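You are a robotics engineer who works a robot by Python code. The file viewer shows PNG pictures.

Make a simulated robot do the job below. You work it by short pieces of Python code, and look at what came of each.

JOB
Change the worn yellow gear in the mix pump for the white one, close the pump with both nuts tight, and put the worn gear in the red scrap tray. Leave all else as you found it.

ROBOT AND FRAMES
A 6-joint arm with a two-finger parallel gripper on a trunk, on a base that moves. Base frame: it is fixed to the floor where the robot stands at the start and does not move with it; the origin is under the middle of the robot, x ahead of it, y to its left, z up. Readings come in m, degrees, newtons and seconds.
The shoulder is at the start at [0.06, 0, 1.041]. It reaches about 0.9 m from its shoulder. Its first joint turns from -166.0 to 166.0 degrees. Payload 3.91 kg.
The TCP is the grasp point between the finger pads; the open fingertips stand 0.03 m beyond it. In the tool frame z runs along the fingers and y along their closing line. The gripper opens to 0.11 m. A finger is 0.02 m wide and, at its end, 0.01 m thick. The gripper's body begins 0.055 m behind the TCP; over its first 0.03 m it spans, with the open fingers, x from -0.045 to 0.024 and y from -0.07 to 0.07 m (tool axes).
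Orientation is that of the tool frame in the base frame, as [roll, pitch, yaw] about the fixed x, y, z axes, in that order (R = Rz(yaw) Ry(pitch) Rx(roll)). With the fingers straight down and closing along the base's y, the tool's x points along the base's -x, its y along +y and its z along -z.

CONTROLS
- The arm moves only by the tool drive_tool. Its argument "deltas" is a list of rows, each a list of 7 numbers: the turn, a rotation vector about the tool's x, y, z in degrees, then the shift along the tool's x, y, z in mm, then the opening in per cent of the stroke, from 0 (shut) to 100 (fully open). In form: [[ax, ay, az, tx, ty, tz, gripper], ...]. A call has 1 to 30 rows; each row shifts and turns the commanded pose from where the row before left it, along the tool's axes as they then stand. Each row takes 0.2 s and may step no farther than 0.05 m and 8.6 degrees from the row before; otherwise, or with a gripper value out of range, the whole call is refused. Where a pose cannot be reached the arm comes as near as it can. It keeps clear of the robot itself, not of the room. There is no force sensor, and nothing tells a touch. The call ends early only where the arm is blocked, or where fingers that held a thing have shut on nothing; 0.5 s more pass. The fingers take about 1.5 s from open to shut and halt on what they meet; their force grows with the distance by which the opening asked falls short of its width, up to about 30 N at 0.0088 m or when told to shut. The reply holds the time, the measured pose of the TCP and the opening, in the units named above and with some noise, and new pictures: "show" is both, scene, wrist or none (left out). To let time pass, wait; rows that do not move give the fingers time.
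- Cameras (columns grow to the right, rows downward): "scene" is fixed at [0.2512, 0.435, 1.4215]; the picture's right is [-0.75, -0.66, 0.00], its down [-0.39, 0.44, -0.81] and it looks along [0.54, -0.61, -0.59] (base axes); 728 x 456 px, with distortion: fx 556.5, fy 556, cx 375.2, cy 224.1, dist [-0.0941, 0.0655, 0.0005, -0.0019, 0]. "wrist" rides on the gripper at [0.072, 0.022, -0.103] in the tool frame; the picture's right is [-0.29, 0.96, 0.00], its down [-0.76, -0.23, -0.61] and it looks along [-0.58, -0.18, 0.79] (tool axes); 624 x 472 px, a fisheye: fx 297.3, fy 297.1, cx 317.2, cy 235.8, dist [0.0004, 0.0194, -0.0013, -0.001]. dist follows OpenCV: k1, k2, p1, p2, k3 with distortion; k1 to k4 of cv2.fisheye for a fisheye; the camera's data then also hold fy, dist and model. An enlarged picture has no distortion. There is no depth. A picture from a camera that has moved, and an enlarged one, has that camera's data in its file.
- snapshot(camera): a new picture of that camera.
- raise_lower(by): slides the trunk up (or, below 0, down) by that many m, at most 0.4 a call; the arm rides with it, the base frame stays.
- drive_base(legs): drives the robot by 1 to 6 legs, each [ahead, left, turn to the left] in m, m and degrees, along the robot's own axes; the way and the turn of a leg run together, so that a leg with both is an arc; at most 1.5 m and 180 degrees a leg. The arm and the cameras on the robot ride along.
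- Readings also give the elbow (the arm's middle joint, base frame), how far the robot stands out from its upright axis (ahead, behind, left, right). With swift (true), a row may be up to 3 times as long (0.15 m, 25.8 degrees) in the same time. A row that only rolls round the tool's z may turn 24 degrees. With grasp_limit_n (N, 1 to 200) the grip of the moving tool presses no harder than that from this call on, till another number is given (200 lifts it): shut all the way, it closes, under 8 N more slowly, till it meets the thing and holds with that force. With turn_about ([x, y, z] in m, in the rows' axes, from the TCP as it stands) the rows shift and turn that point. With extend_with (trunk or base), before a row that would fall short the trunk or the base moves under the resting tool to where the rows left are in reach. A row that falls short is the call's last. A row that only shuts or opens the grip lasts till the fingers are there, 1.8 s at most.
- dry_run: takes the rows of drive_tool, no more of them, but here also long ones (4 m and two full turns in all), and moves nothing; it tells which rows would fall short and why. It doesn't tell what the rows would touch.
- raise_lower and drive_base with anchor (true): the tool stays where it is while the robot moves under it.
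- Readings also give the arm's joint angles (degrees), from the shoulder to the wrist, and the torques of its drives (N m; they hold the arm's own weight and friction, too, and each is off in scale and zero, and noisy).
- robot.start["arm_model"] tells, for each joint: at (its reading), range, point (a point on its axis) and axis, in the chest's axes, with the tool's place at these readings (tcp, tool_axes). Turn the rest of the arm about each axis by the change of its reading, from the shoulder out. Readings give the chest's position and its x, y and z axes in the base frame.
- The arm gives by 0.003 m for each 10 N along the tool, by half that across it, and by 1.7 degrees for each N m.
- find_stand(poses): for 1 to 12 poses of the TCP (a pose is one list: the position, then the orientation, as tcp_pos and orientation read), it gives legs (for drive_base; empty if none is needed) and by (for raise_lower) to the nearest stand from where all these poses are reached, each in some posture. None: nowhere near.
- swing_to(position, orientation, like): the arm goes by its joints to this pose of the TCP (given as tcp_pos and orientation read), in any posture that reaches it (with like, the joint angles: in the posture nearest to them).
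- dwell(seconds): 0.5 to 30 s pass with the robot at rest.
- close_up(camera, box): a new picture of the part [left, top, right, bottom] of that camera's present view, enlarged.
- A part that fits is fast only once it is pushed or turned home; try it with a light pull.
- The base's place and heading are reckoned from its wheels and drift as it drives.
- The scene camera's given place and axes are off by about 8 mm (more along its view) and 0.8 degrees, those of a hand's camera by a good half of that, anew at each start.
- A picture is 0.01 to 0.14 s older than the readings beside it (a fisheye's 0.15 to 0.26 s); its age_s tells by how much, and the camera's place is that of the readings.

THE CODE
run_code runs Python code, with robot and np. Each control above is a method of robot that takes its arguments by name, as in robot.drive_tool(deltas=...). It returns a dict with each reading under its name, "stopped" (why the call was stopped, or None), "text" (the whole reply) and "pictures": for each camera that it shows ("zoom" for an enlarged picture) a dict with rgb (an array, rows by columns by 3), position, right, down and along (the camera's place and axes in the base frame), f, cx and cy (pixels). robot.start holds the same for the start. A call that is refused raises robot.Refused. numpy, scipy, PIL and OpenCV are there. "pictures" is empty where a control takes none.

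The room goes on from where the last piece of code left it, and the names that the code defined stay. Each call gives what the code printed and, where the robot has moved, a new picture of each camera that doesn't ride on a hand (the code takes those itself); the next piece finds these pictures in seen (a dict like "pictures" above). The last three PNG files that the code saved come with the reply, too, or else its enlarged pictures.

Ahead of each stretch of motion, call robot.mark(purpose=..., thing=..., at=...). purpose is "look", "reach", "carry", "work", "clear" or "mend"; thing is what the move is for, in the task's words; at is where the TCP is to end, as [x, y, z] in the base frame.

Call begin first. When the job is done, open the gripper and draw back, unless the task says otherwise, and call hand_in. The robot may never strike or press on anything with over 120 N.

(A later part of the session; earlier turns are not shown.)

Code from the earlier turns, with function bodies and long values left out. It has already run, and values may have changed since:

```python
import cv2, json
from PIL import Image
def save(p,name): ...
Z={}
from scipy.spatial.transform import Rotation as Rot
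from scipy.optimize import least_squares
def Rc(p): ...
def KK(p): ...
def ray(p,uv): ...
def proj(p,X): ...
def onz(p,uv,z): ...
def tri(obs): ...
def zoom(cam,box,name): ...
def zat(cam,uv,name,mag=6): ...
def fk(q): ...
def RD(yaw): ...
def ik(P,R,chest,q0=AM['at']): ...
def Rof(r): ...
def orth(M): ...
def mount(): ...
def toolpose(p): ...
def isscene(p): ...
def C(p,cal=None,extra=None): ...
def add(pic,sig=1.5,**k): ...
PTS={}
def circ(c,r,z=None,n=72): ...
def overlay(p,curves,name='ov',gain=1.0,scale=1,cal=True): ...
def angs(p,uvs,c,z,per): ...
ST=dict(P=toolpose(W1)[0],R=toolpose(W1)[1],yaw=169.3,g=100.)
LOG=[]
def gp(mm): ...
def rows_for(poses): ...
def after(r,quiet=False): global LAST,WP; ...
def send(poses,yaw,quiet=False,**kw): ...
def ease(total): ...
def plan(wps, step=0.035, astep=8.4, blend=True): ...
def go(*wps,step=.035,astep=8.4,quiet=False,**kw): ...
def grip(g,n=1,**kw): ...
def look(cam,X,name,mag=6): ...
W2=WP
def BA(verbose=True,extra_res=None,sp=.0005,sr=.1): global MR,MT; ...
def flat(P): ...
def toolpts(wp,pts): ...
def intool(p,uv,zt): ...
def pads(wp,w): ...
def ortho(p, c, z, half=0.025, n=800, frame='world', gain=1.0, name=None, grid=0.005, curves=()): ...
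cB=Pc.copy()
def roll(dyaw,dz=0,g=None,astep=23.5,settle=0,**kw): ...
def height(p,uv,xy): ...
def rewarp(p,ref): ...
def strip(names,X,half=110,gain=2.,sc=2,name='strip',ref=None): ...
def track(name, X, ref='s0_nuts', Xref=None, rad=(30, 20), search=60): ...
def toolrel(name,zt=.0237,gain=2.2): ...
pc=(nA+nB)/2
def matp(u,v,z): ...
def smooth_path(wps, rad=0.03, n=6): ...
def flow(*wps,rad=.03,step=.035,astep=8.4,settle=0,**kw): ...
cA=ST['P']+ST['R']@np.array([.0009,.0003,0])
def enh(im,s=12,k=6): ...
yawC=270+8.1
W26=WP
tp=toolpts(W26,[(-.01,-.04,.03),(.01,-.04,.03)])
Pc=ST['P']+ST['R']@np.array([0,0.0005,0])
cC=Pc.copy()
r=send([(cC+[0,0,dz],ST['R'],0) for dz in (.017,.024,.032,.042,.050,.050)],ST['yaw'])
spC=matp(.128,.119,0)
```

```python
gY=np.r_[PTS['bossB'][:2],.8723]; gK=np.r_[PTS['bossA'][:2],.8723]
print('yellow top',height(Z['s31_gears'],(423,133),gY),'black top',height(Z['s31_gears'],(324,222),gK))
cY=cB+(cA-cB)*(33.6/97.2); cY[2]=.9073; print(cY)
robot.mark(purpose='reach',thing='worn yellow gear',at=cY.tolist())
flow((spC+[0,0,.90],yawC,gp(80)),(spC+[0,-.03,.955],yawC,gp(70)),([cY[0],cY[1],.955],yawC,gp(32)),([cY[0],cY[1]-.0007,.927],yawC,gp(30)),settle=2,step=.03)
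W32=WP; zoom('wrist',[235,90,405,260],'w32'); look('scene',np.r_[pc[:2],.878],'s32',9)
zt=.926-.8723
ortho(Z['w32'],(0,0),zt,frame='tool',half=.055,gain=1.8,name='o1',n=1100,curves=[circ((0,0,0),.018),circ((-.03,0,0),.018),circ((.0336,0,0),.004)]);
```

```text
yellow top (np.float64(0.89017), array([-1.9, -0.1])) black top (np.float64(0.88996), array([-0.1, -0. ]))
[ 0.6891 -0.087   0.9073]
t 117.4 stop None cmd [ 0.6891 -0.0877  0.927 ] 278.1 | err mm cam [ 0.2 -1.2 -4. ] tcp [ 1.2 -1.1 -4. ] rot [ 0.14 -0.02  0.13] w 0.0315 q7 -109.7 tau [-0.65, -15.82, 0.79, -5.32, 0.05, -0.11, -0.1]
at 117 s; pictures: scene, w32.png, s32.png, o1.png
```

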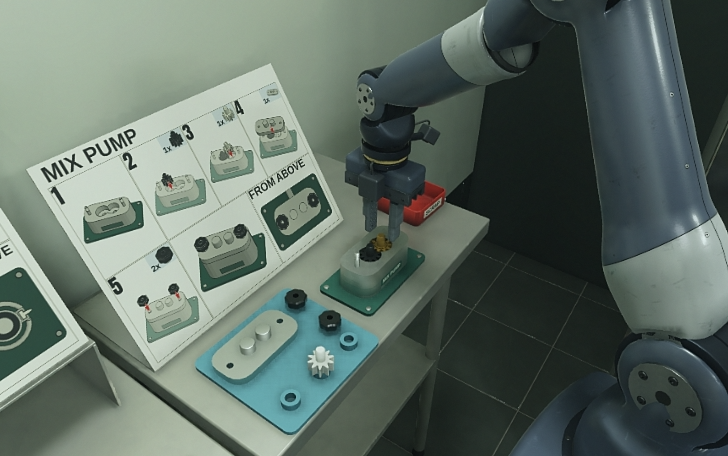

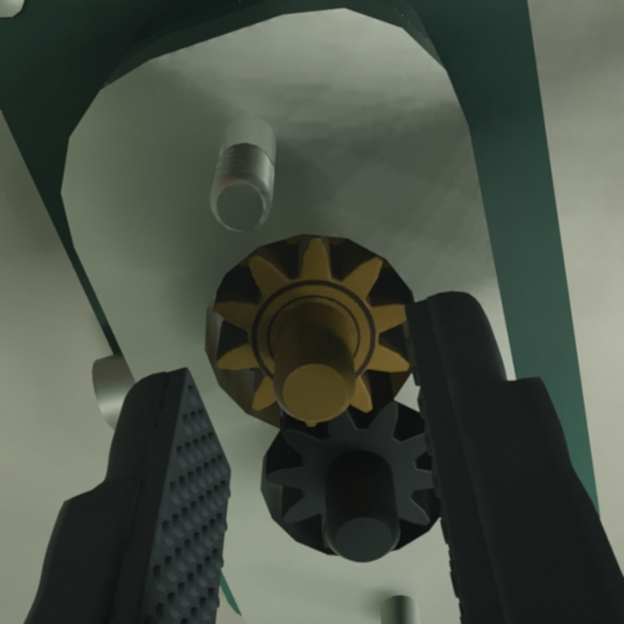

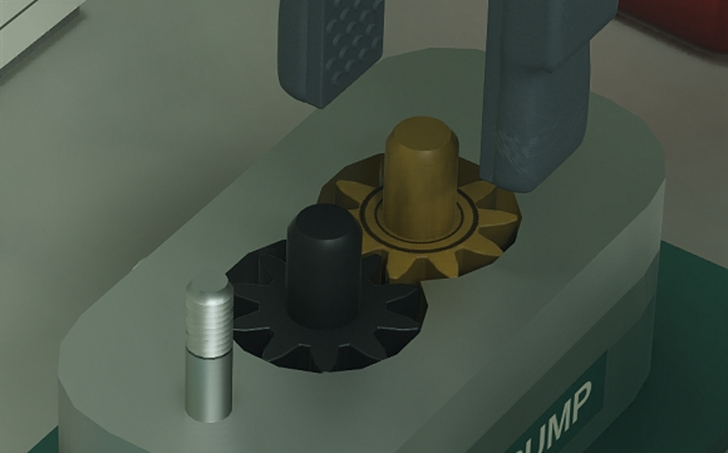

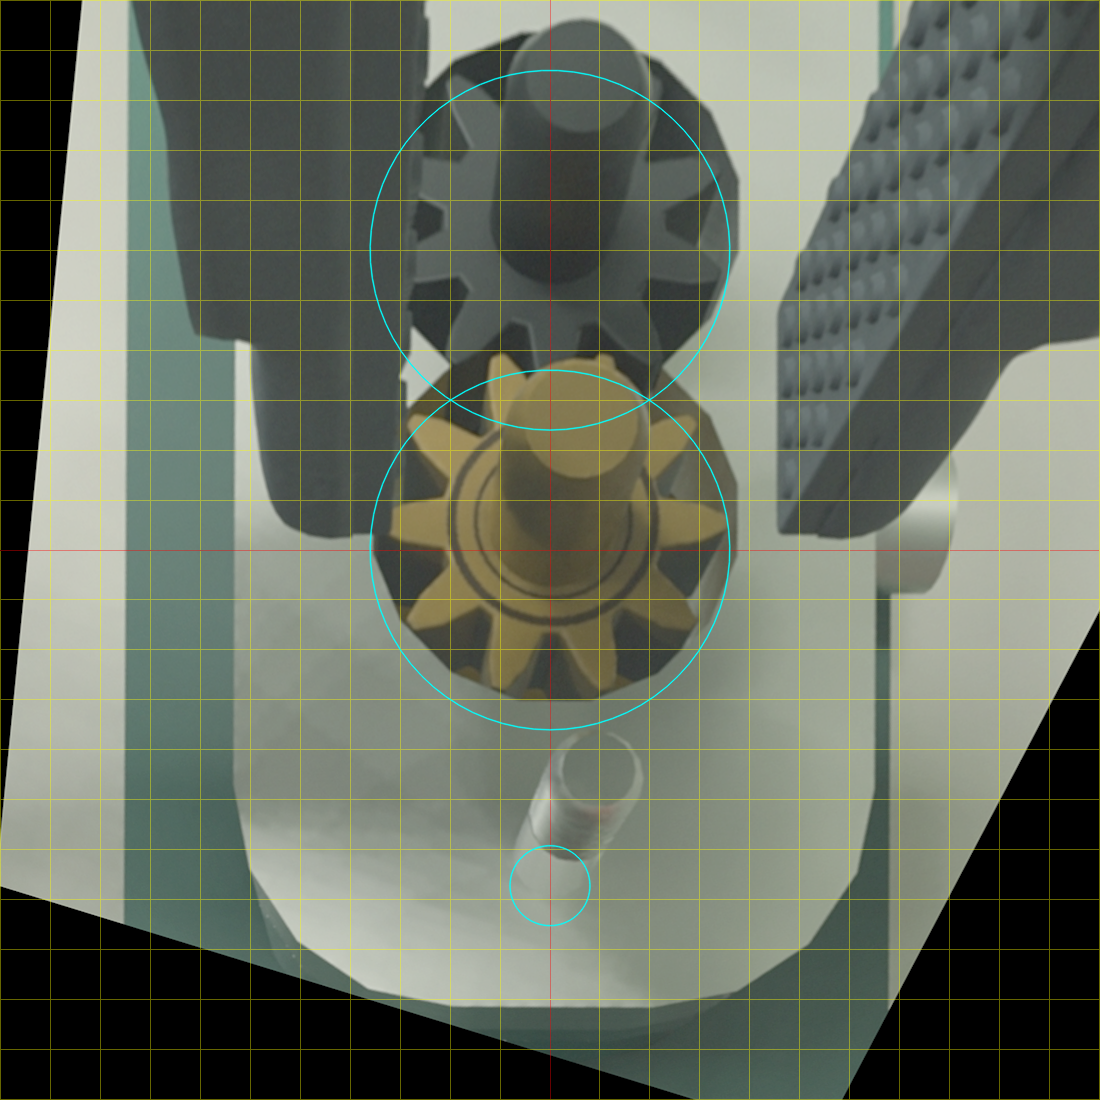

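```python
def meas(): return (LOG[-1]['Pm']+np.array(LOG[-1]['tcp']))/2
def sync():
    d=meas()-ST['P']; ST['P']=meas(); print('sync',(d*1000).round(1))
print(LAST['chest position'],LAST['trunk travel left (down, up)'])
sync()
Pt=ST['P']+ST['R']@np.array([-.0013,0,0]); Pt[2]=.9065
r=send([(Pt+[0,0,dz],ST['R'],gp(g)) for dz,g in ((.011,28),(.004,24),(0,22),(0,22))],ST['yaw'])
W33=WP; zoom('wrist',[235,90,405,260],'w33')
r=grip(0,n=2)
W34=WP; zoom('wrist',[235,90,405,260],'w34'); look('scene',np.r_[pc[:2],.878],'s34',9)
ortho(Z['w34'],(0,0),meas()[2]-.8723,frame='tool',half=.055,gain=1.8,name='o1',n=880,curves=[circ((0,0,0),.018),circ((-.03,0,0),.018),circ((.0336,0,0),.004)]);
```

```text
[0.1728, 0.0009, 1.0407] [-0.481, 0.109]
sync [ 0.7 -1.1 -4. ]
t 118.2 stop None cmd [ 0.6896 -0.0876  0.9065] 278.1 | err mm cam [-0.6  1.7  1.3] tcp [0.2 0.  3. ] rot [0.14 0.   0.18] w 0.0232 q7 -109.3 tau [-0.76, -16.21, 0.62, -4.58, 0.04, -0.22, -0.12]
t 119.2 stop None cmd [ 0.6896 -0.0876  0.9065] 278.1 | err mm cam [-0.7  1.3  1.7] tcp [ 0.1 -0.4  3.5] rot [0.13 0.07 0.18] w 0.0115 q7 -109.4 tau [-0.51, -15.62, 0.51, -4.99, 0.0, -0.28, -0.14]
at 119 s; pictures: scene, w34.png, s34.png, o1.png
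```

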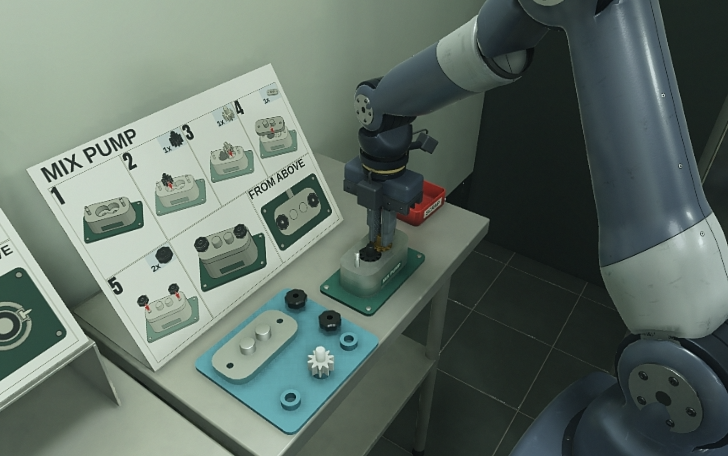

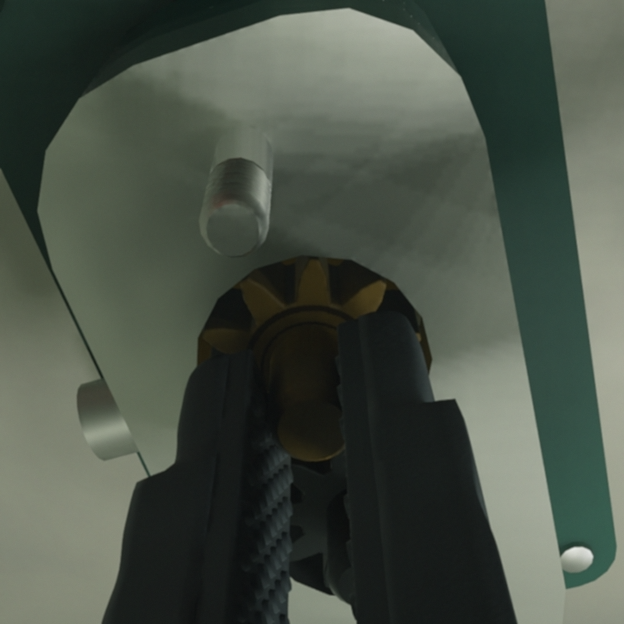

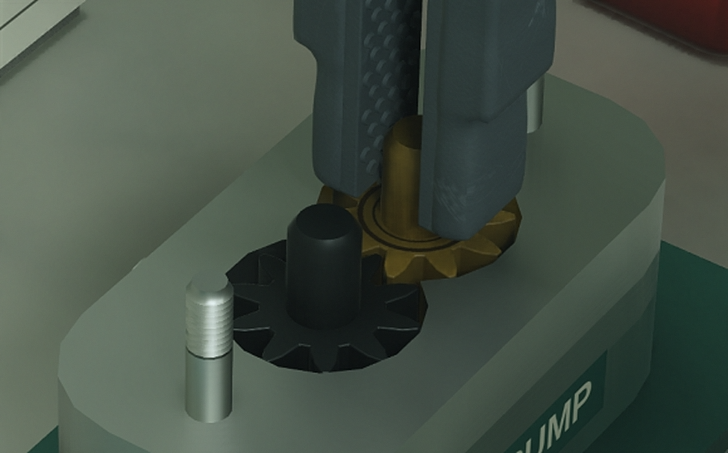

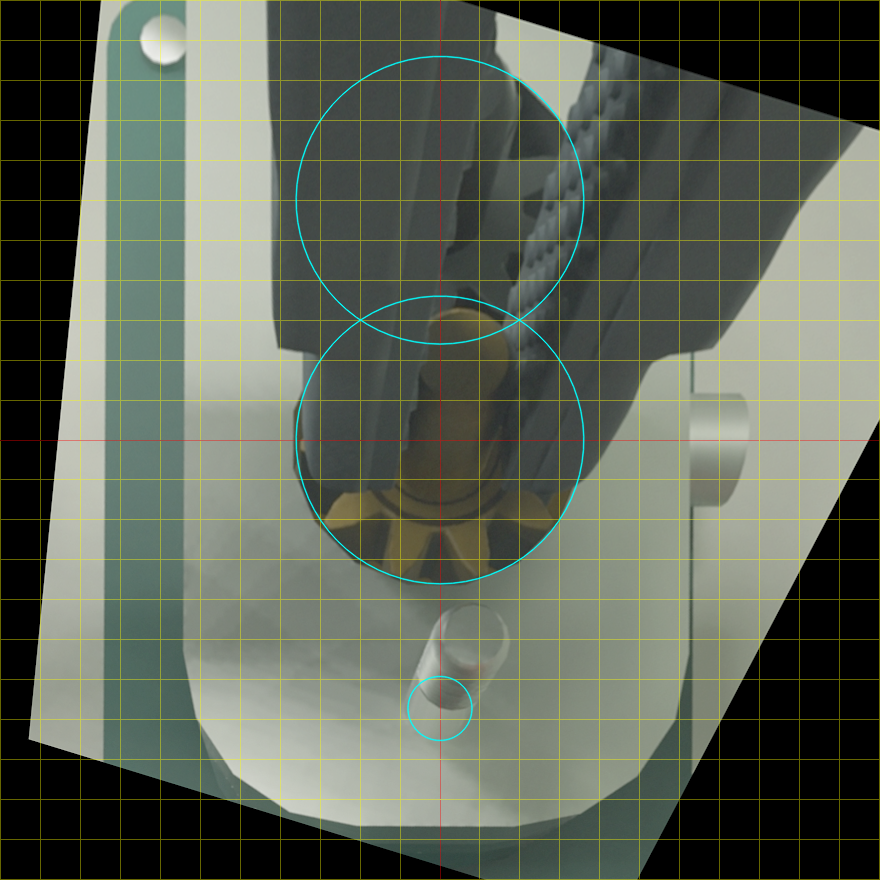

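```python
ST['P']=ST['P']+np.array([-.0007,.0011,.004]); cY=ST['P'].copy(); print(cY)
t_=C(Z['tray'])
for z in (.85,.855): print(z,onz(t_,[(125,183),(290,73),(592,192),(435,325)],z),onz(C(W2),[(370,137),(498,137),(375,232)],z))
print(onz(t_,[(123,264),(425,403),(583,275)],.822))
robot.mark(purpose='carry',thing='worn yellow gear',at=[0.77,-0.268,0.887])
r=send([(cY+[0,0,dz],ST['R'],0) for dz in (.003,.008,.015,.023,.030,.034,.034,.034)],ST['yaw'])
W35=WP; zoom('wrist',[235,90,405,260],'w35'); look('scene',np.r_[pc[:2],.888],'s35',8)
```

```text
[ 0.6889 -0.0865  0.9105]
0.85 [[ 0.8435 -0.2133  0.85  ]
 [ 0.8506 -0.306   0.85  ]
 [ 0.7286 -0.3188  0.85  ]
 [ 0.7185 -0.2218  0.85  ]] [[ 0.7103 -0.2072  0.85  ]
 [ 0.8369 -0.2002  0.85  ]
 [ 0.722  -0.3106  0.85  ]]
0.855 [[ 0.8383 -0.2076  0.855 ]
 [ 0.8453 -0.2995  0.855 ]
 [ 0.7244 -0.3121  0.855 ]
 [ 0.7144 -0.216   0.855 ]] [[ 0.7095 -0.2055  0.855 ]
 [ 0.8334 -0.1987  0.855 ]
 [ 0.7209 -0.3068  0.855 ]]
[[ 0.839  -0.2081  0.822 ]
 [ 0.7171 -0.2183  0.822 ]
 [ 0.7237 -0.312   0.822 ]]
t 120.9 stop None cmd [ 0.6889 -0.0865  0.9445] 278.1 | err mm cam [ 0.3  1.4 -1.5] tcp [ 1.4  0.1 -0.5] rot [0.08 0.05 0.21] w 0.0115 q7 -109.3 tau [-0.93, -15.25, 0.33, -5.2, 0.03, -0.27, -0.2]
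at 121 s; pictures: scene, w35.png, s35.png
```

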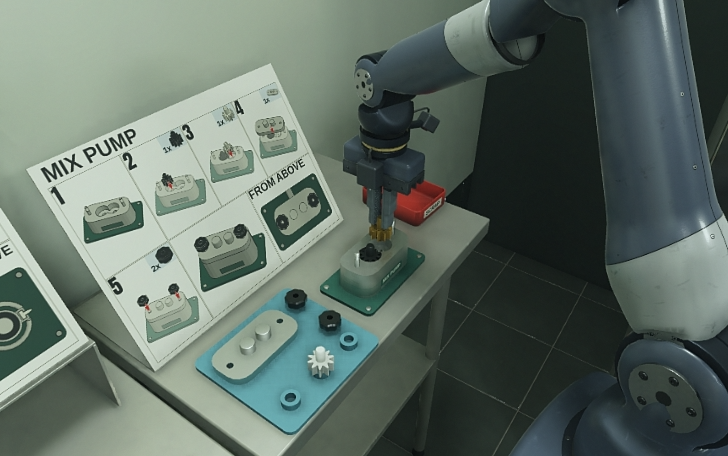

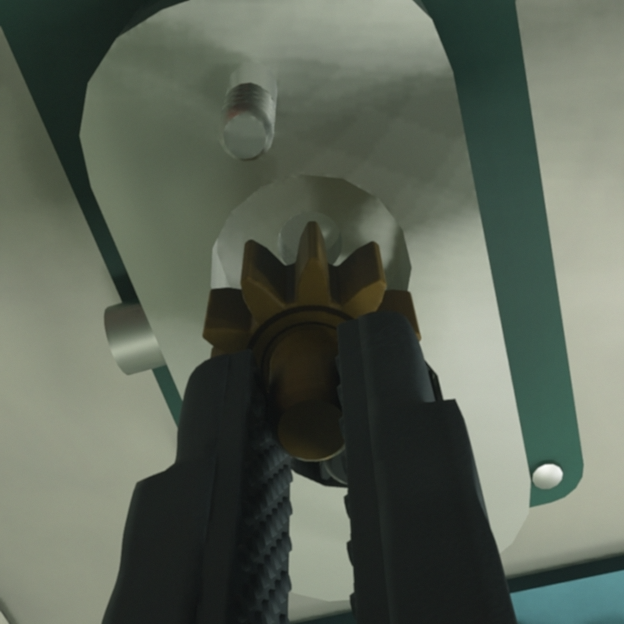

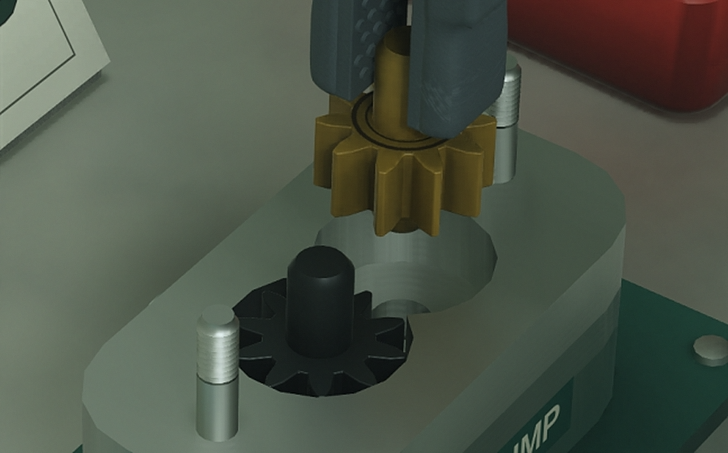

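```python
spT=np.array([.772,-.258,0])
flow((np.r_[cY[:2],.988],yawC,0),(spT+[0,0,.975],yawC,0),(spT+[0,0,.905],yawC,0),rad=.02,quiet=True,step=.03)
r=send([(spT+[0,0,z],ST['R'],0) for z in (.897,.891,.8885,.8885)],ST['yaw'])
look('scene',spT+[0,0,.85],'s36',6)
look('scene',np.r_[pc[:2],.872],'s36_pump',10)
grip(gp(30),n=2)
look('scene',spT+[0,0,.85],'s37',6); save(WP,'w37.png')
```

```text
t 124.5 stop None cmd [ 0.772  -0.258   0.8885] 278.1 | err mm cam [-1.   1.7 -2.4] tcp [-1.  -0.3 -2.4] rot [-0.02  0.12  0.23] w 0.0115 q7 -124.1 tau [-0.5, -21.21, 0.81, -5.8, 0.0, -0.28, -0.15]
t 125.3 stop None cmd [ 0.772  -0.258   0.8885] 278.1 | err mm cam [-0.8  2.2 -2.3] tcp [-0.3  0.7 -2.1] rot [-0.01  0.18  0.23] w 0.0294 q7 -124.0 tau [-0.32, -20.9, 0.72, -5.76, 0.07, -0.22, -0.2]
at 125 s; pictures: scene, s36_pump.png, s37.png, w37.png
```

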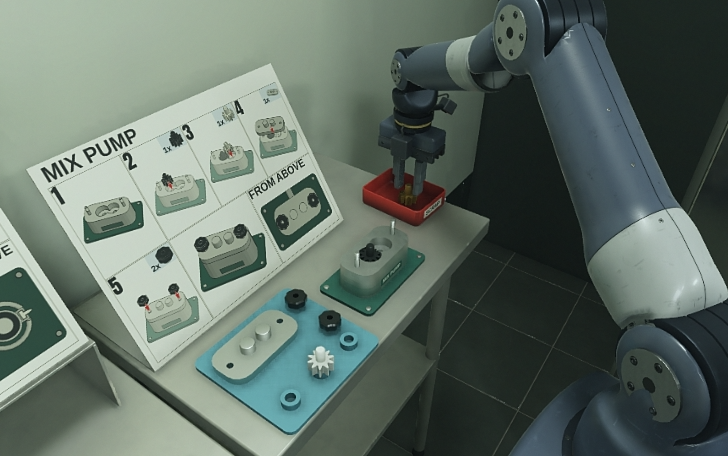

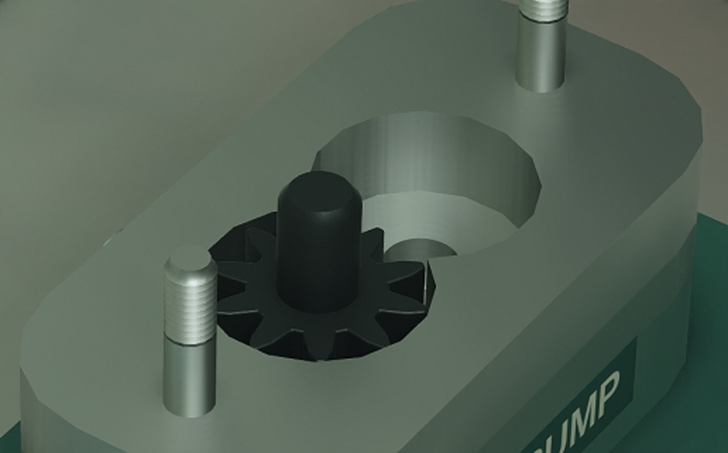

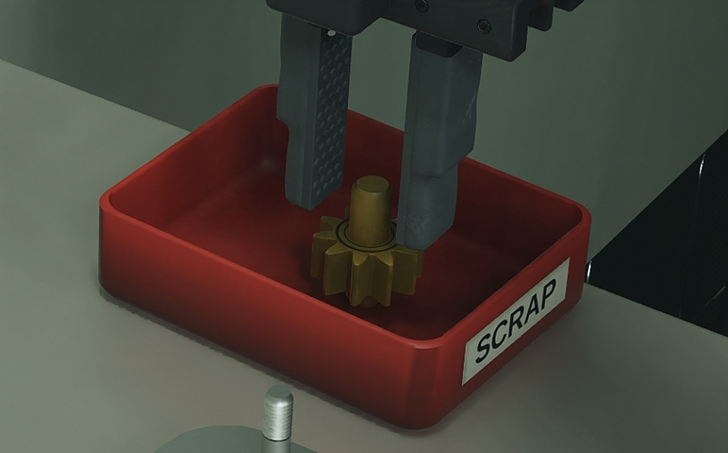

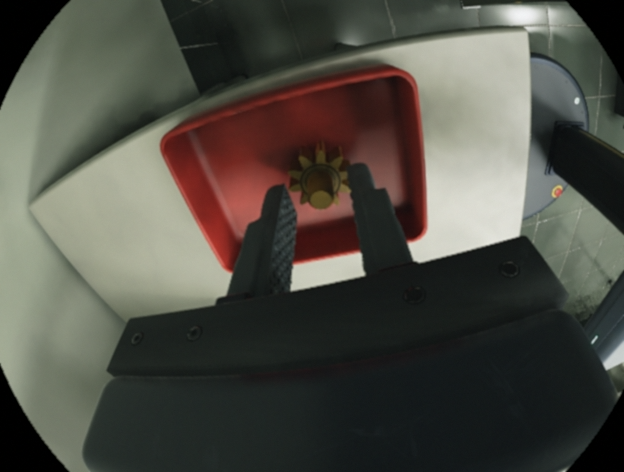

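```python
gW=PTS['gearW'].copy()
def phase(raw,half,r0=.0125,r1=.016,N=10,c=(0,0),mask=None,frame='world'):
    n=raw.shape[0]; g=np.linspace(half,-half,n); A,B=np.meshgrid(g,g,indexing='ij')
    if frame=='tool': A=-A
    A=A-c[0];B=B-c[1]; R_=np.hypot(A,B); th=np.arctan2(B,A); m=(R_>r0)&(R_<r1)
    if mask is not None: m&=mask(np.degrees(th))
    I=raw.astype(float)[...,0]; I=I-I[m].mean()
    return np.degrees(np.angle((I[m]*np.exp(1j*N*th[m])).sum()))/N%(360/N)
tips=np.array([(656,693),(785,660),(868,576),(876,469),(804,386),(556,385),(472,466),(463,573),(532,659)])/2
X=onz(C(Z['s0_gear']),tips,.8545); print(angs(Z['s0_gear'],tips,gW,.8545,36))
raw=ortho(Z['s0_gear'],gW,.8545,half=.022,n=600,name='o1',curves=[circ(gW,.0175)]); print('white',phase(raw,.022))
raw=ortho(Z['w16_gear'],gW,.8545,half=.022,n=600,name='o2',curves=[circ(gW,.0175)]); print('white w',phase(raw,.022))
spokes=lambda c,a0: [np.array([[c[0],c[1]],[c[0]+.019*np.cos(np.radians(a)),c[1]+.019*np.sin(np.radians(a))]]) for a in a0+36*np.arange(10)]
raw=ortho(Z['s36_pump'],gK,.872,half=.022,n=600,name='o3',gain=2.5,grid=0,curves=spokes(gK,278.1))
```

```text
(array([25.3, 24. , 22.7, 23.3, 23.6, 25.8, 26.1, 27.3, 26.5]), array([18. , 17.8, 17.6, 17.4, 17.1, 16.9, 17.2, 17.4, 17.8]))
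white 24.691566856961135
white w 24.70731061252637
at 125 s; pictures: o1.png, o2.png, o3.png
```

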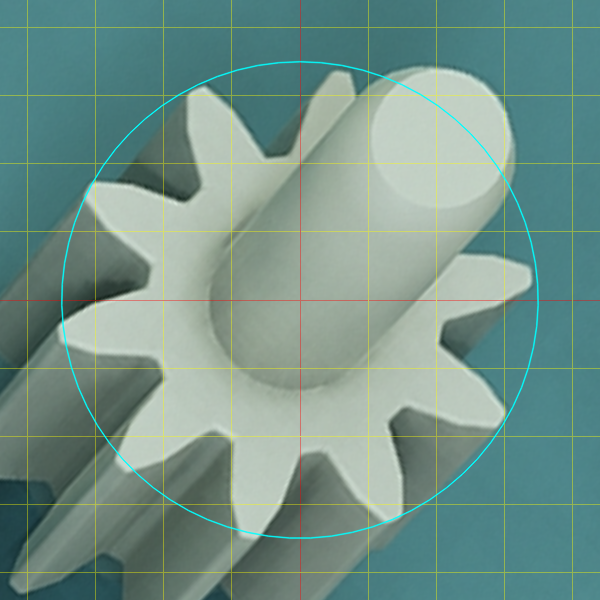

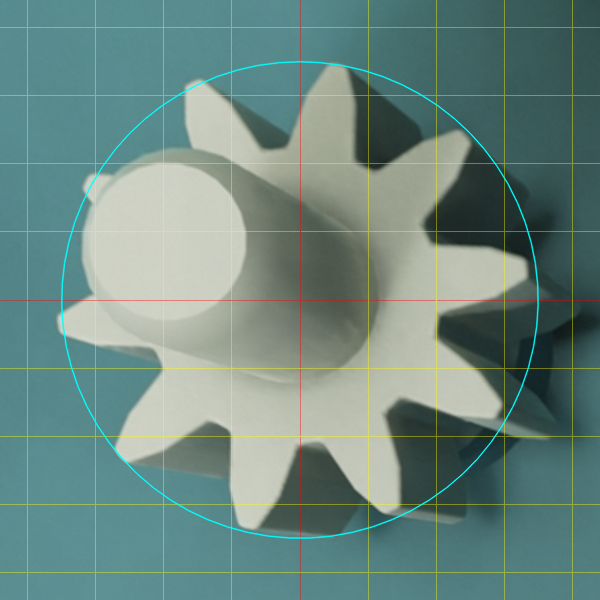

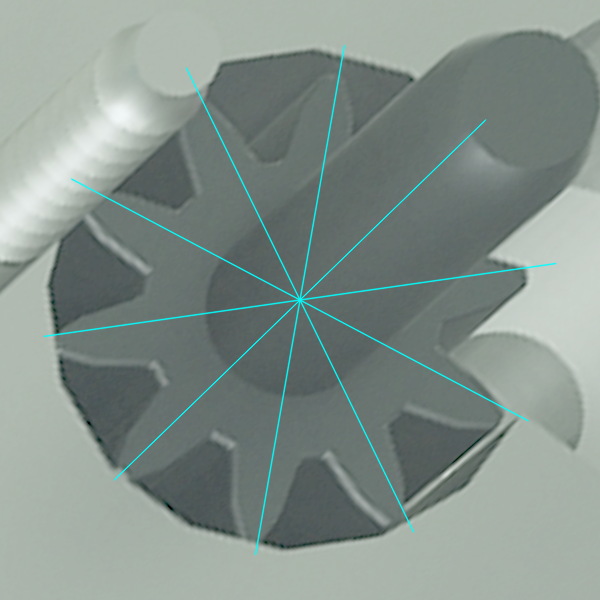

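```python
yawW=294.8
robot.mark(purpose='reach',thing='white gear',at=[float(gW[0]),float(gW[1]),0.890])
flow((spT+[0,0,.965],yawC,gp(30)),([gW[0],gW[1],.96],yawW,gp(30)),([gW[0],gW[1],.92],yawW,gp(30)),quiet=True,step=.035,rad=.035)
send([(np.r_[gW[:2],z],ST['R'],gp(30)) for z in (.912,.909,.909,.909)],ST['yaw'])
W38=WP; zoom('wrist',[235,90,405,260],'w38'); look('scene',gW,'s38',8)
zt=meas()[2]-.8545; print(zt)
raw=ortho(Z['w38'],(0,0),zt,frame='tool',half=.025,gain=1.2,name='o1',n=750,curves=[circ((0,0,0),.0174),circ((0,0,0),.0066)]+spokes((0,0),18)); print(phase(raw,.025,frame='tool',mask=lambda a:np.abs(a)<72))
```

```text
t 130.7 stop None cmd [0.6026 0.1248 0.909 ] 294.8 | err mm cam [ 0.2 -0.9 -2.6] tcp [-0.3 -1.4 -2. ] rot [-0.34 -0.01 -0.02] w 0.0294 q7 -96.3 tau [-0.23, -13.5, 0.81, -4.57, 0.06, -0.14, -0.22]
0.05218171001809213
15.42798792556338
at 131 s; pictures: scene, w38.png, s38.png, o1.png
```

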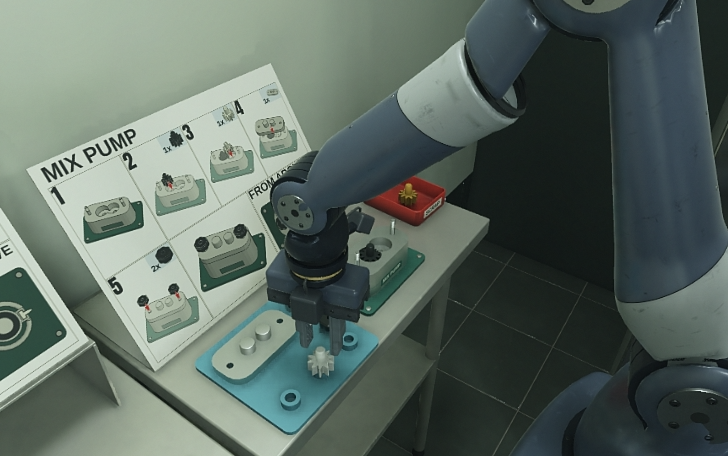

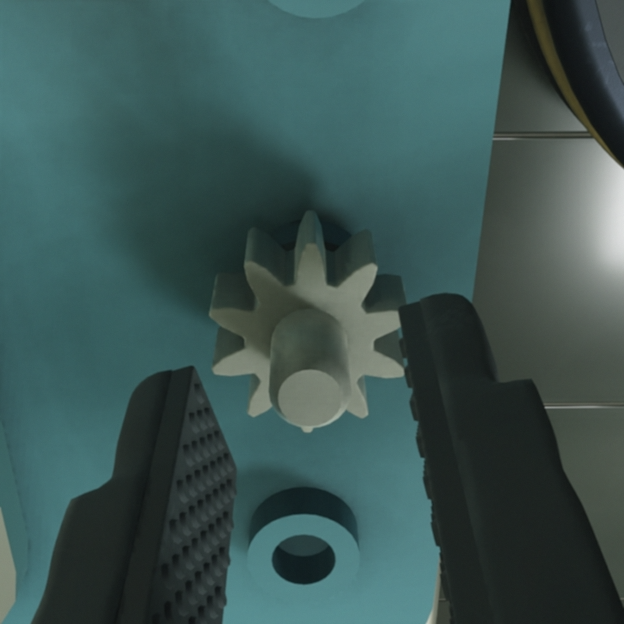

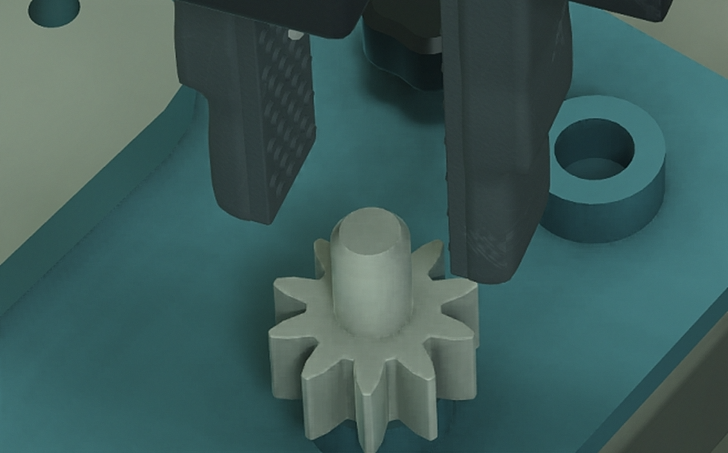

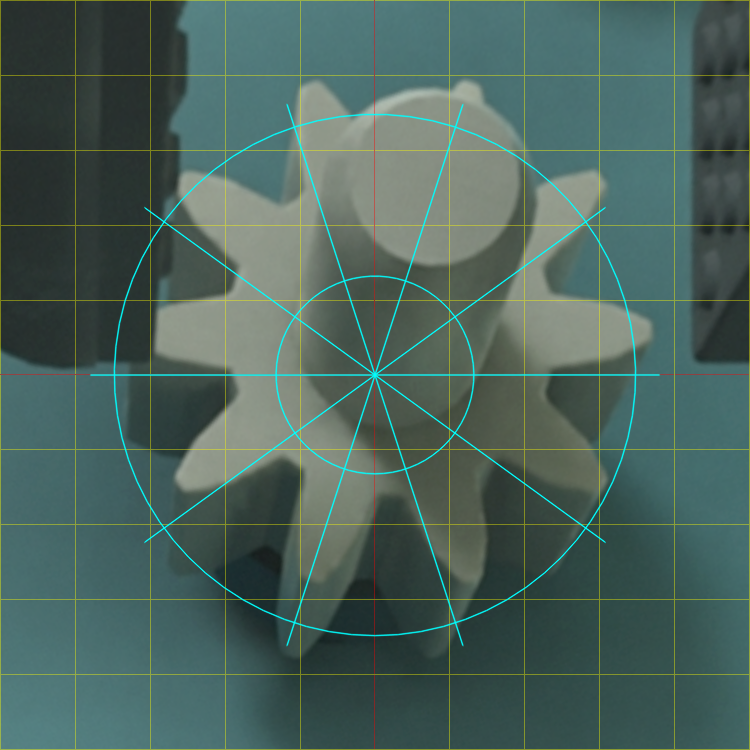

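```python
cW=ST['P']+ST['R']@np.array([-.0023,-.0009,0]); cW[2]=.8915
r=send([(cW+[0,0,dz],ST['R'],gp(g)) for dz,g in ((.012,28),(.004,24),(0,22))],ST['yaw'],quiet=True)
r=grip(0,n=2)
W39=WP; zoom('wrist',[235,90,405,260],'w39'); look('scene',gW,'s39',8)
zt=meas()[2]-.8545; print(zt)
raw=ortho(Z['w39'],(0,0),zt,frame='tool',half=.025,gain=1.5,name='o1',n=750,curves=[circ((0,0,0),.0174),circ((0,0,0),.0066)]+spokes((0,0),18))
```

```text
t 132.4 stop None cmd [0.6024 0.1273 0.8915] 294.8 | err mm cam [-0.1 -0.2 -3.4] tcp [ 1.2 -0.2 -2.8] rot [-0.09 -0.18 -0.03] w 0.0114 q7 -95.8 tau [-0.59, -13.6, 0.65, -4.29, 0.03, -0.16, -0.16]
0.03392440062128366
at 132 s; pictures: scene, w39.png, s39.png, o1.png
```

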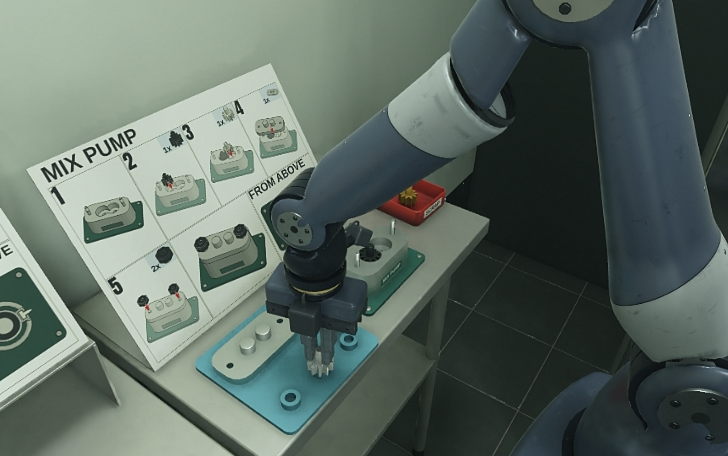

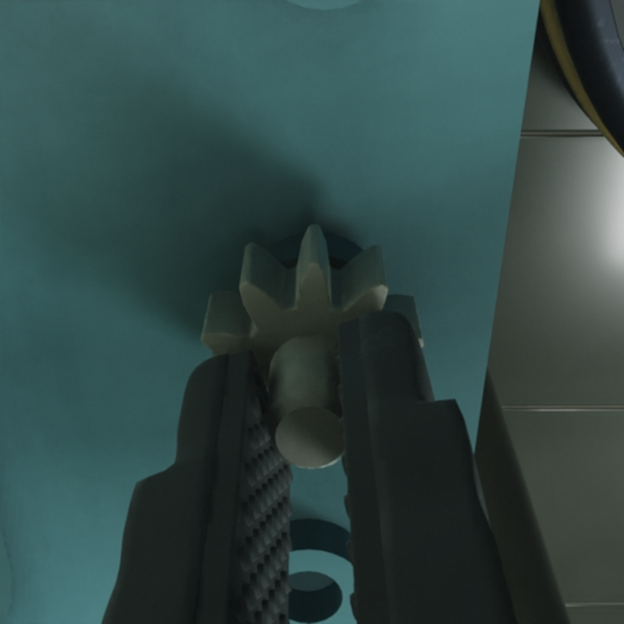

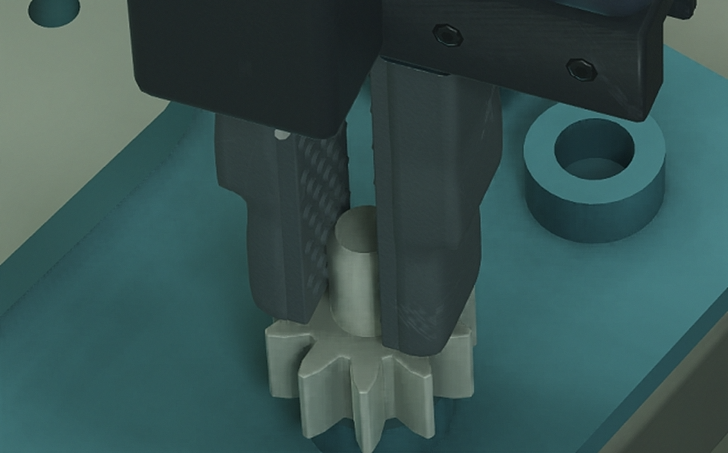

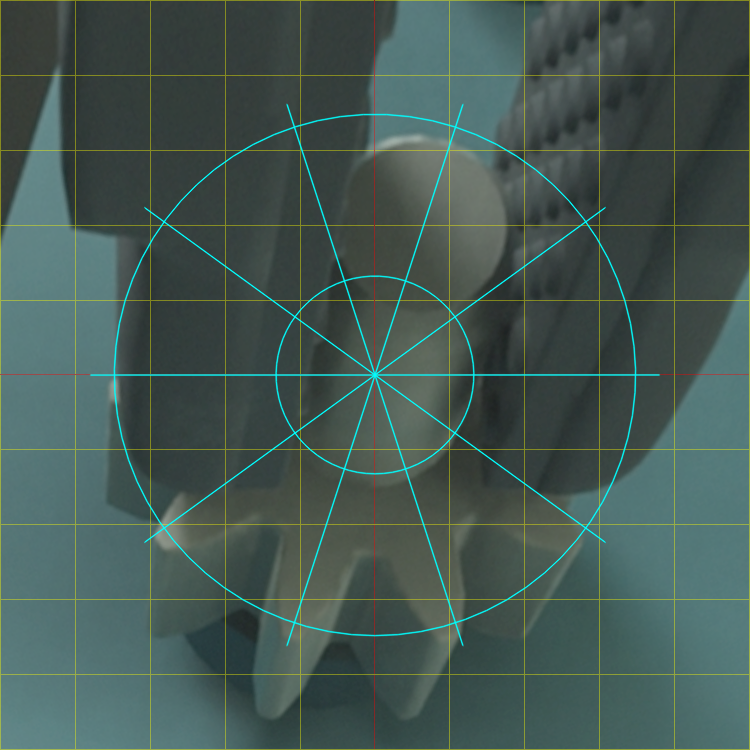

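```python
robot.mark(purpose='carry',thing='white gear',at=[float(cY[0]),float(cY[1]),0.9075])
tg=cY+RD(yawC)@np.array([-.0006,0,0])
ps=[(cW+[0,0,dz],ST['R'],0) for dz in (.004,.012)]
P_save=ST['P'].copy(); ST['P']=ps[-1][0]
ps+=plan(smooth_path([(np.r_[cW[:2],.985],yawW-2,0),(np.r_[tg[:2],.985],yawC,0),(np.r_[tg[:2],.95],yawC,0)],rad=.03),step=.03)
ST['P']=P_save
ps+=[(np.r_[tg[:2],z],RD(yawC),0) for z in (.944,.942,.942,.942)]
send(ps,yawC)
W40=WP; zoom('wrist',[235,90,405,260],'w40'); look('scene',np.r_[pc[:2],.888],'s40',8)
```

```text
t 136.1 stop None cmd [ 0.6888 -0.0859  0.942 ] 278.1 | err mm cam [-1.9 -0.1 -2.1] tcp [-1.3  0.4 -2. ] rot [-0.19  0.27  0.09] w 0.0114 q7 -108.8 tau [-0.79, -15.73, 0.52, -5.3, 0.01, -0.15, -0.18]
at 136 s; pictures: scene, w40.png, s40.png
```

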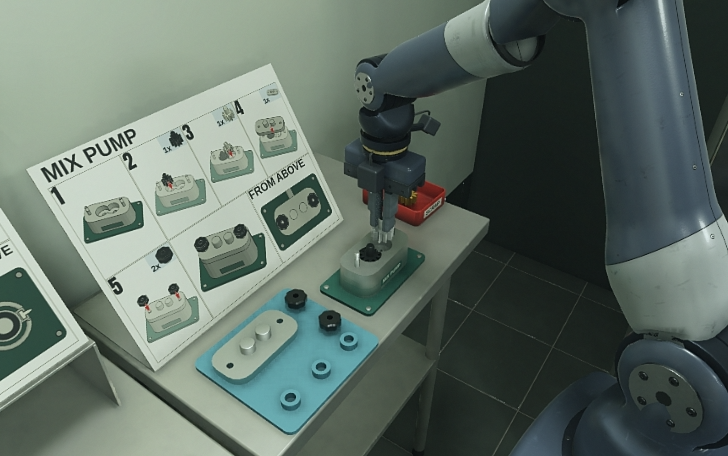

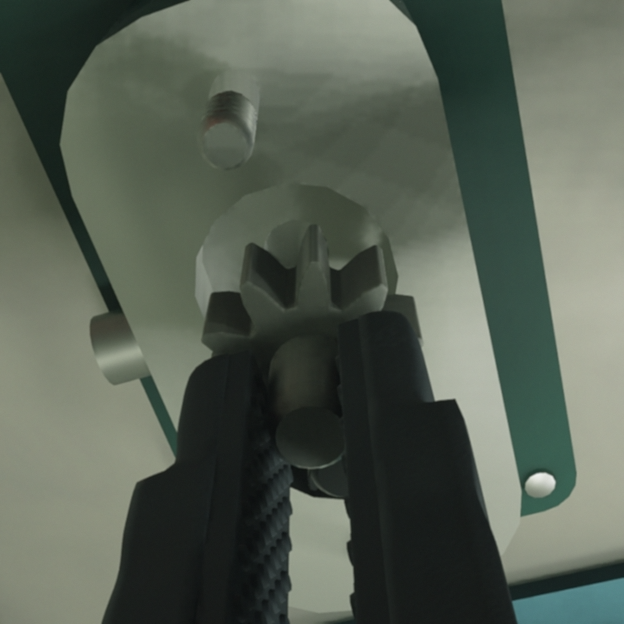

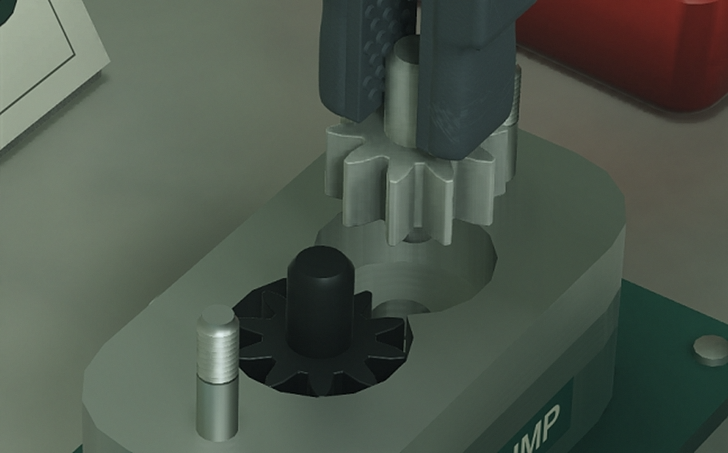

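```python
from scipy.ndimage import map_coordinates, gaussian_filter
def pin(q,X):
    cc=(X-q['position'])@Rc(q); return np.c_[cc[:,0]/cc[:,2]*q['f']+q['cx'],cc[:,1]/cc[:,2]*q['f']+q['cy']]
def seg_samples(poly,step=.001,trim=.0008):
    Ps,Ts=[],[]
    for a,b in zip(poly[:-1],poly[1:]):
        a,b=np.array(a,float),np.array(b,float);L=np.linalg.norm(b-a);t=(b-a)/L
        for s in np.arange(trim,L-trim+1e-9,step): Ps.append(a+t*s);Ts.append(t)
    return np.array(Ps),np.array(Ts)
def arc_samples(c,r,a0=0,a1=360,n=40):
    a=np.radians(np.linspace(a0,a1,n)); return np.c_[c[0]+r*np.cos(a),c[1]+r*np.sin(a),np.full(n,c[2])],np.c_[-np.sin(a),np.cos(a),0*a]
def edgefit(p,fun,x0,ranges=(14,8,4,3),name=None,gamma=.6):
    q=C(p); I=gaussian_filter((p['rgb']/255.)**gamma,(.8,.8,0)); x=np.array(x0,float)
    for rg in ranges:
        Pw,Tw=fun(x); uv=pin(q,Pw); t=pin(q,Pw+Tw*1e-4)-uv; t/=np.linalg.norm(t,axis=1,keepdims=True); nrm=np.c_[-t[:,1],t[:,0]]
        s=np.arange(-rg,rg+.01,.25); pts=uv[:,None,:]+s[None,:,None]*nrm[:,None,:]
        G=0
        for ch in range(3):
            v=sum(map_coordinates(I[...,ch],[(pts+k*t[:,None,:])[...,1],(pts+k*t[:,None,:])[...,0]],order=3,mode='nearest') for k in (-1.5,0,1.5))
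            G=G+np.gradient(v,axis=1)**2
        j=G.argmax(1); e=uv+s[j][:,None]*nrm; H,W=I.shape[:2]
        ok=(uv[:,0]>3)&(uv[:,0]<W-4)&(uv[:,1]>3)&(uv[:,1]<H-4)&(j>0)&(j<len(s)-1)&(np.sqrt(G.max(1))>.006)
        sol=least_squares(lambda x:((pin(q,fun(x)[0])-e)*nrm).sum(1)[ok],x,loss='cauchy',f_scale=max(.5,rg/6),x_scale='jac'); x=sol.x
    if name:
        im=cv2.resize((255*(p['rgb']/255.)**.6).astype(np.uint8),None,fx=1.5,fy=1.5)
        for u in pin(q,fun(x)[0]): cv2.circle(im,tuple((((u+.5)*1.5-.5)*16).astype(int).tolist()),16,(255,0,0),-1,cv2.LINE_AA,4)
        Image.fromarray(im).save(name+'.png')
    return x,round(float(np.median(np.abs(sol.fun))),2),int(ok.sum())
HW,HL,CR=.0316,.0633,.022
def outline(xl=-.02,xr=.025):
    a=np.radians([90,67.5,45,22.5,0]); L=[(xl,HW,0)]+[(HL-CR+CR*np.cos(t),HW-CR+CR*np.sin(t),0) for t in a]
    return L+[(x,-y,0) for x,y,_ in L[:0:-1]]+[(xr,-HW,0)]
def place(M,x):
    R=Rot.from_euler('z',x[3],degrees=True).as_matrix()@np.diag([1,-1,-1]); return M[0]@R.T+x[:3],M[1]@R.T
BODY=seg_samples(outline())
def fitbody(nm,show=None):
    x,e,n=edgefit(Z[nm],lambda x:place(BODY,x),[pc[0],pc[1],.8723,278.1],name=show)
    Pp,Rp=toolpose(Z[nm]); c=x[:3]+RD(x[3])@np.array([.015,0,0]); yaw=np.degrees(np.arctan2(Rp[1,0],Rp[0,0]))%360
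    print(nm,'body',x,'pocket-TCP (pump axes, mm)',(RD(x[3]).T@(c-Pp)*1000).round(2),'in tool',(Rp.T@(c-Pp)*1000).round(2),'dyaw',round(x[3]-yaw,2),e,n); return x
for nm in ('w32','w33','w34','w35'): fitbody(nm)
fitbody('w40','fit')
ortho(Z['w40'],(0.008,0),.0345+.0158,frame='tool',half=.02,gain=1.8,name='o1',n=800,curves=[circ((0,0,0),.0174)]+spokes((0,0),18))
strip(['s35','s40'],np.r_[gY[:2],.893],half=130,gain=1.6,sc=3)
```

```text
w32 body [  0.6872  -0.0719   0.8717 277.957 ] pocket-TCP (pump axes, mm) [-2.23 -0.24 51.26] in tool [-2.11 -0.22 51.26] dyaw -0.28 0.24 132
w33 body [  0.6866  -0.0712   0.8694 278.0062] pocket-TCP (pump axes, mm) [ 0.17  0.34 38.36] in tool [ 0.26  0.35 38.36] dyaw -0.27 0.22 149
w34 body [  0.6864  -0.0716   0.8717 278.0064] pocket-TCP (pump axes, mm) [ 0.08  0.44 36.5 ] in tool [ 0.17  0.41 36.5 ] dyaw -0.27 0.24 149
w35 body [  0.6866  -0.0712   0.8725 278.0496] pocket-TCP (pump axes, mm) [ 0.9   0.61 70.5 ] in tool [ 1.01  0.57 70.49] dyaw -0.26 0.01 115
w40 body [  0.6868  -0.0724   0.8726 278.1078] pocket-TCP (pump axes, mm) [ 1.53 -1.74 67.3 ] in tool [ 1.36 -2.08 67.3 ] dyaw -0.08 0.06 120
px per mm of height [-0.5507 12.1828]
at 136 s; pictures: fit.png, o1.png, strip.png
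```

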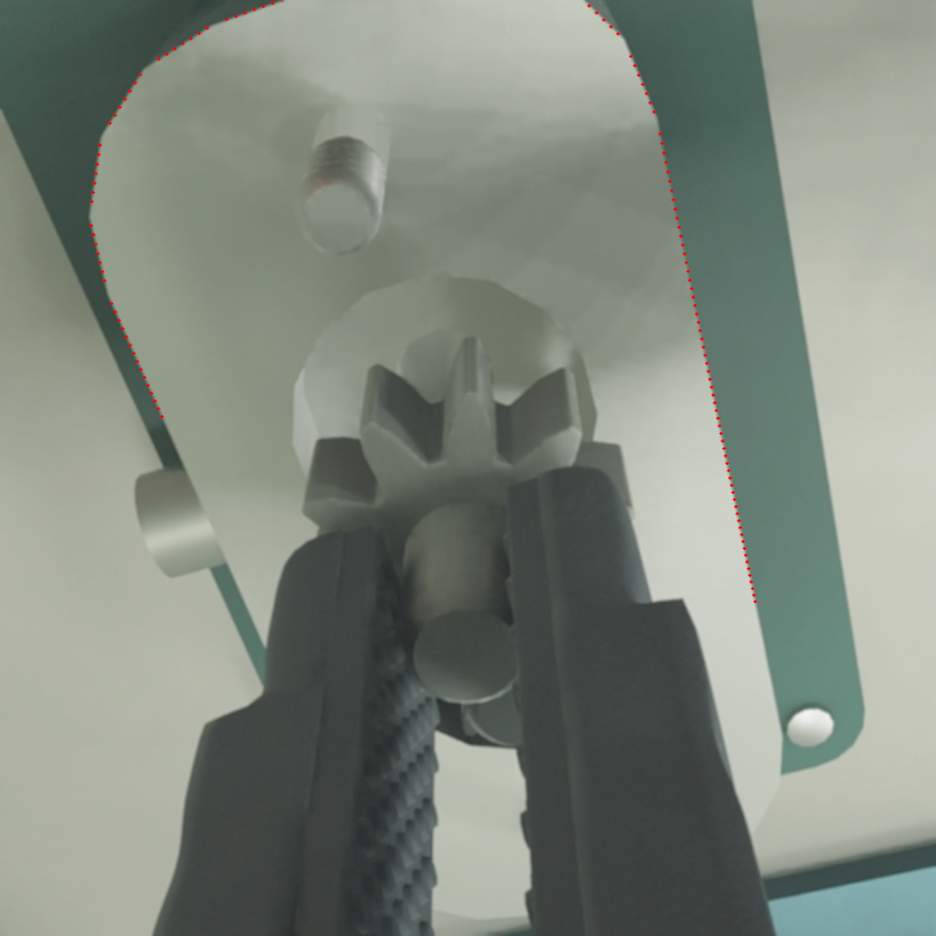

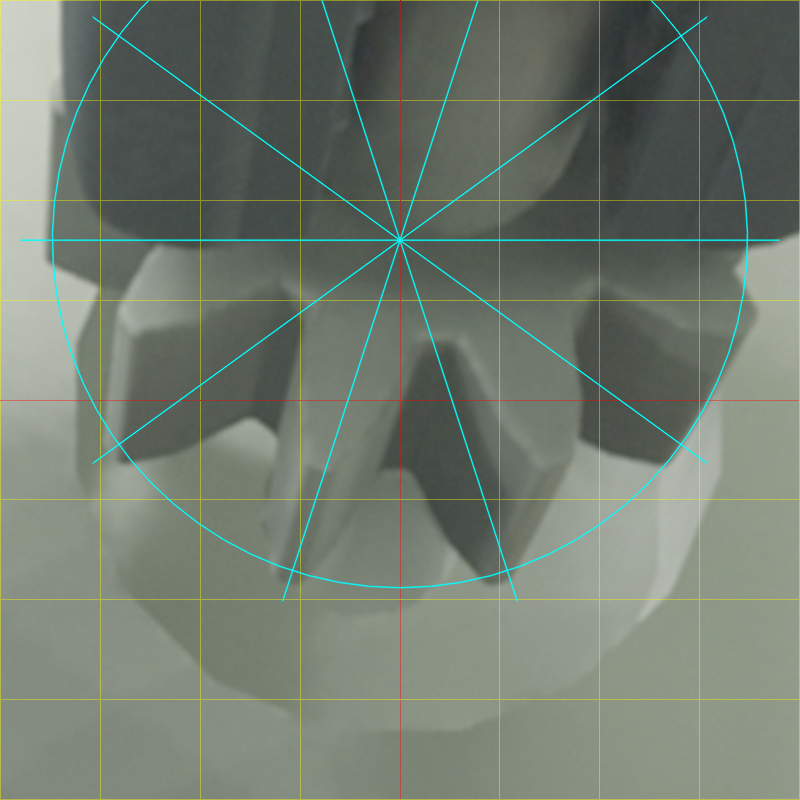

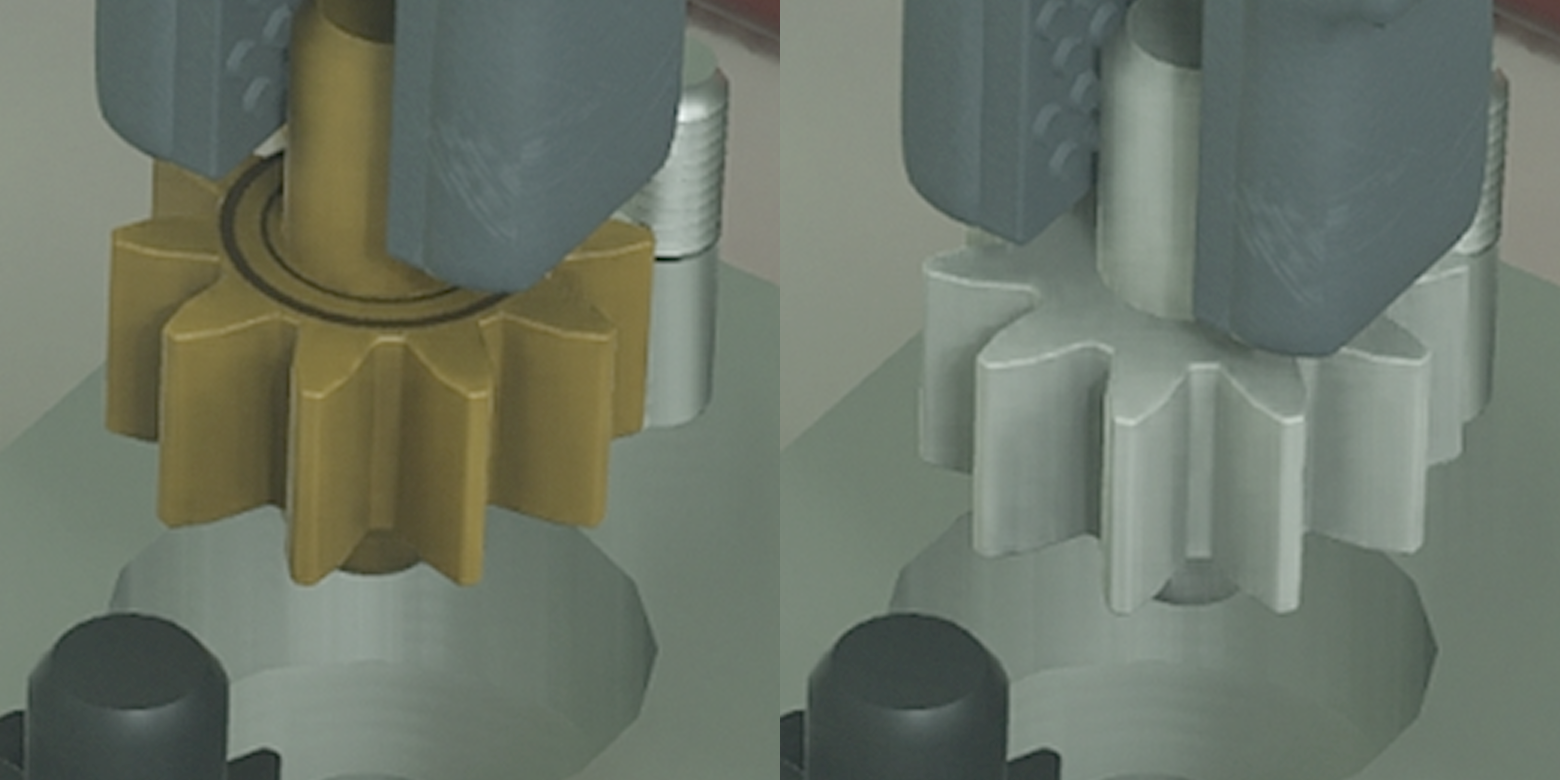

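```python
tg=ST['P']+RD(yawC)@np.array([.0008,-.0020,0])
send([(tg+[0,0,dz],ST['R'],0) for dz in (-.005,-.011,-.014,-.014,-.014)],yawC)
W41=WP; zoom('wrist',[235,90,405,260],'w41'); look('scene',np.r_[pc[:2],.888],'s41',8)
fitbody('w41');
```

```text
t 137.2 stop None cmd [ 0.6909 -0.0864  0.928 ] 278.1 | err mm cam [-1.8  0.2 -1.4] tcp [-1.1  0.7 -1.3] rot [-0.13  0.26  0.06] w 0.0114 q7 -108.8 tau [-0.14, -16.23, 0.58, -5.43, 0.03, -0.22, -0.2]
w41 body [  0.6857  -0.0719   0.873  278.0611] pocket-TCP (pump axes, mm) [ 0.3   1.38 53.57] in tool [ 0.21  1.12 53.58] dyaw -0.1 0.2 130
at 137 s; pictures: scene, w41.png, s41.png
```

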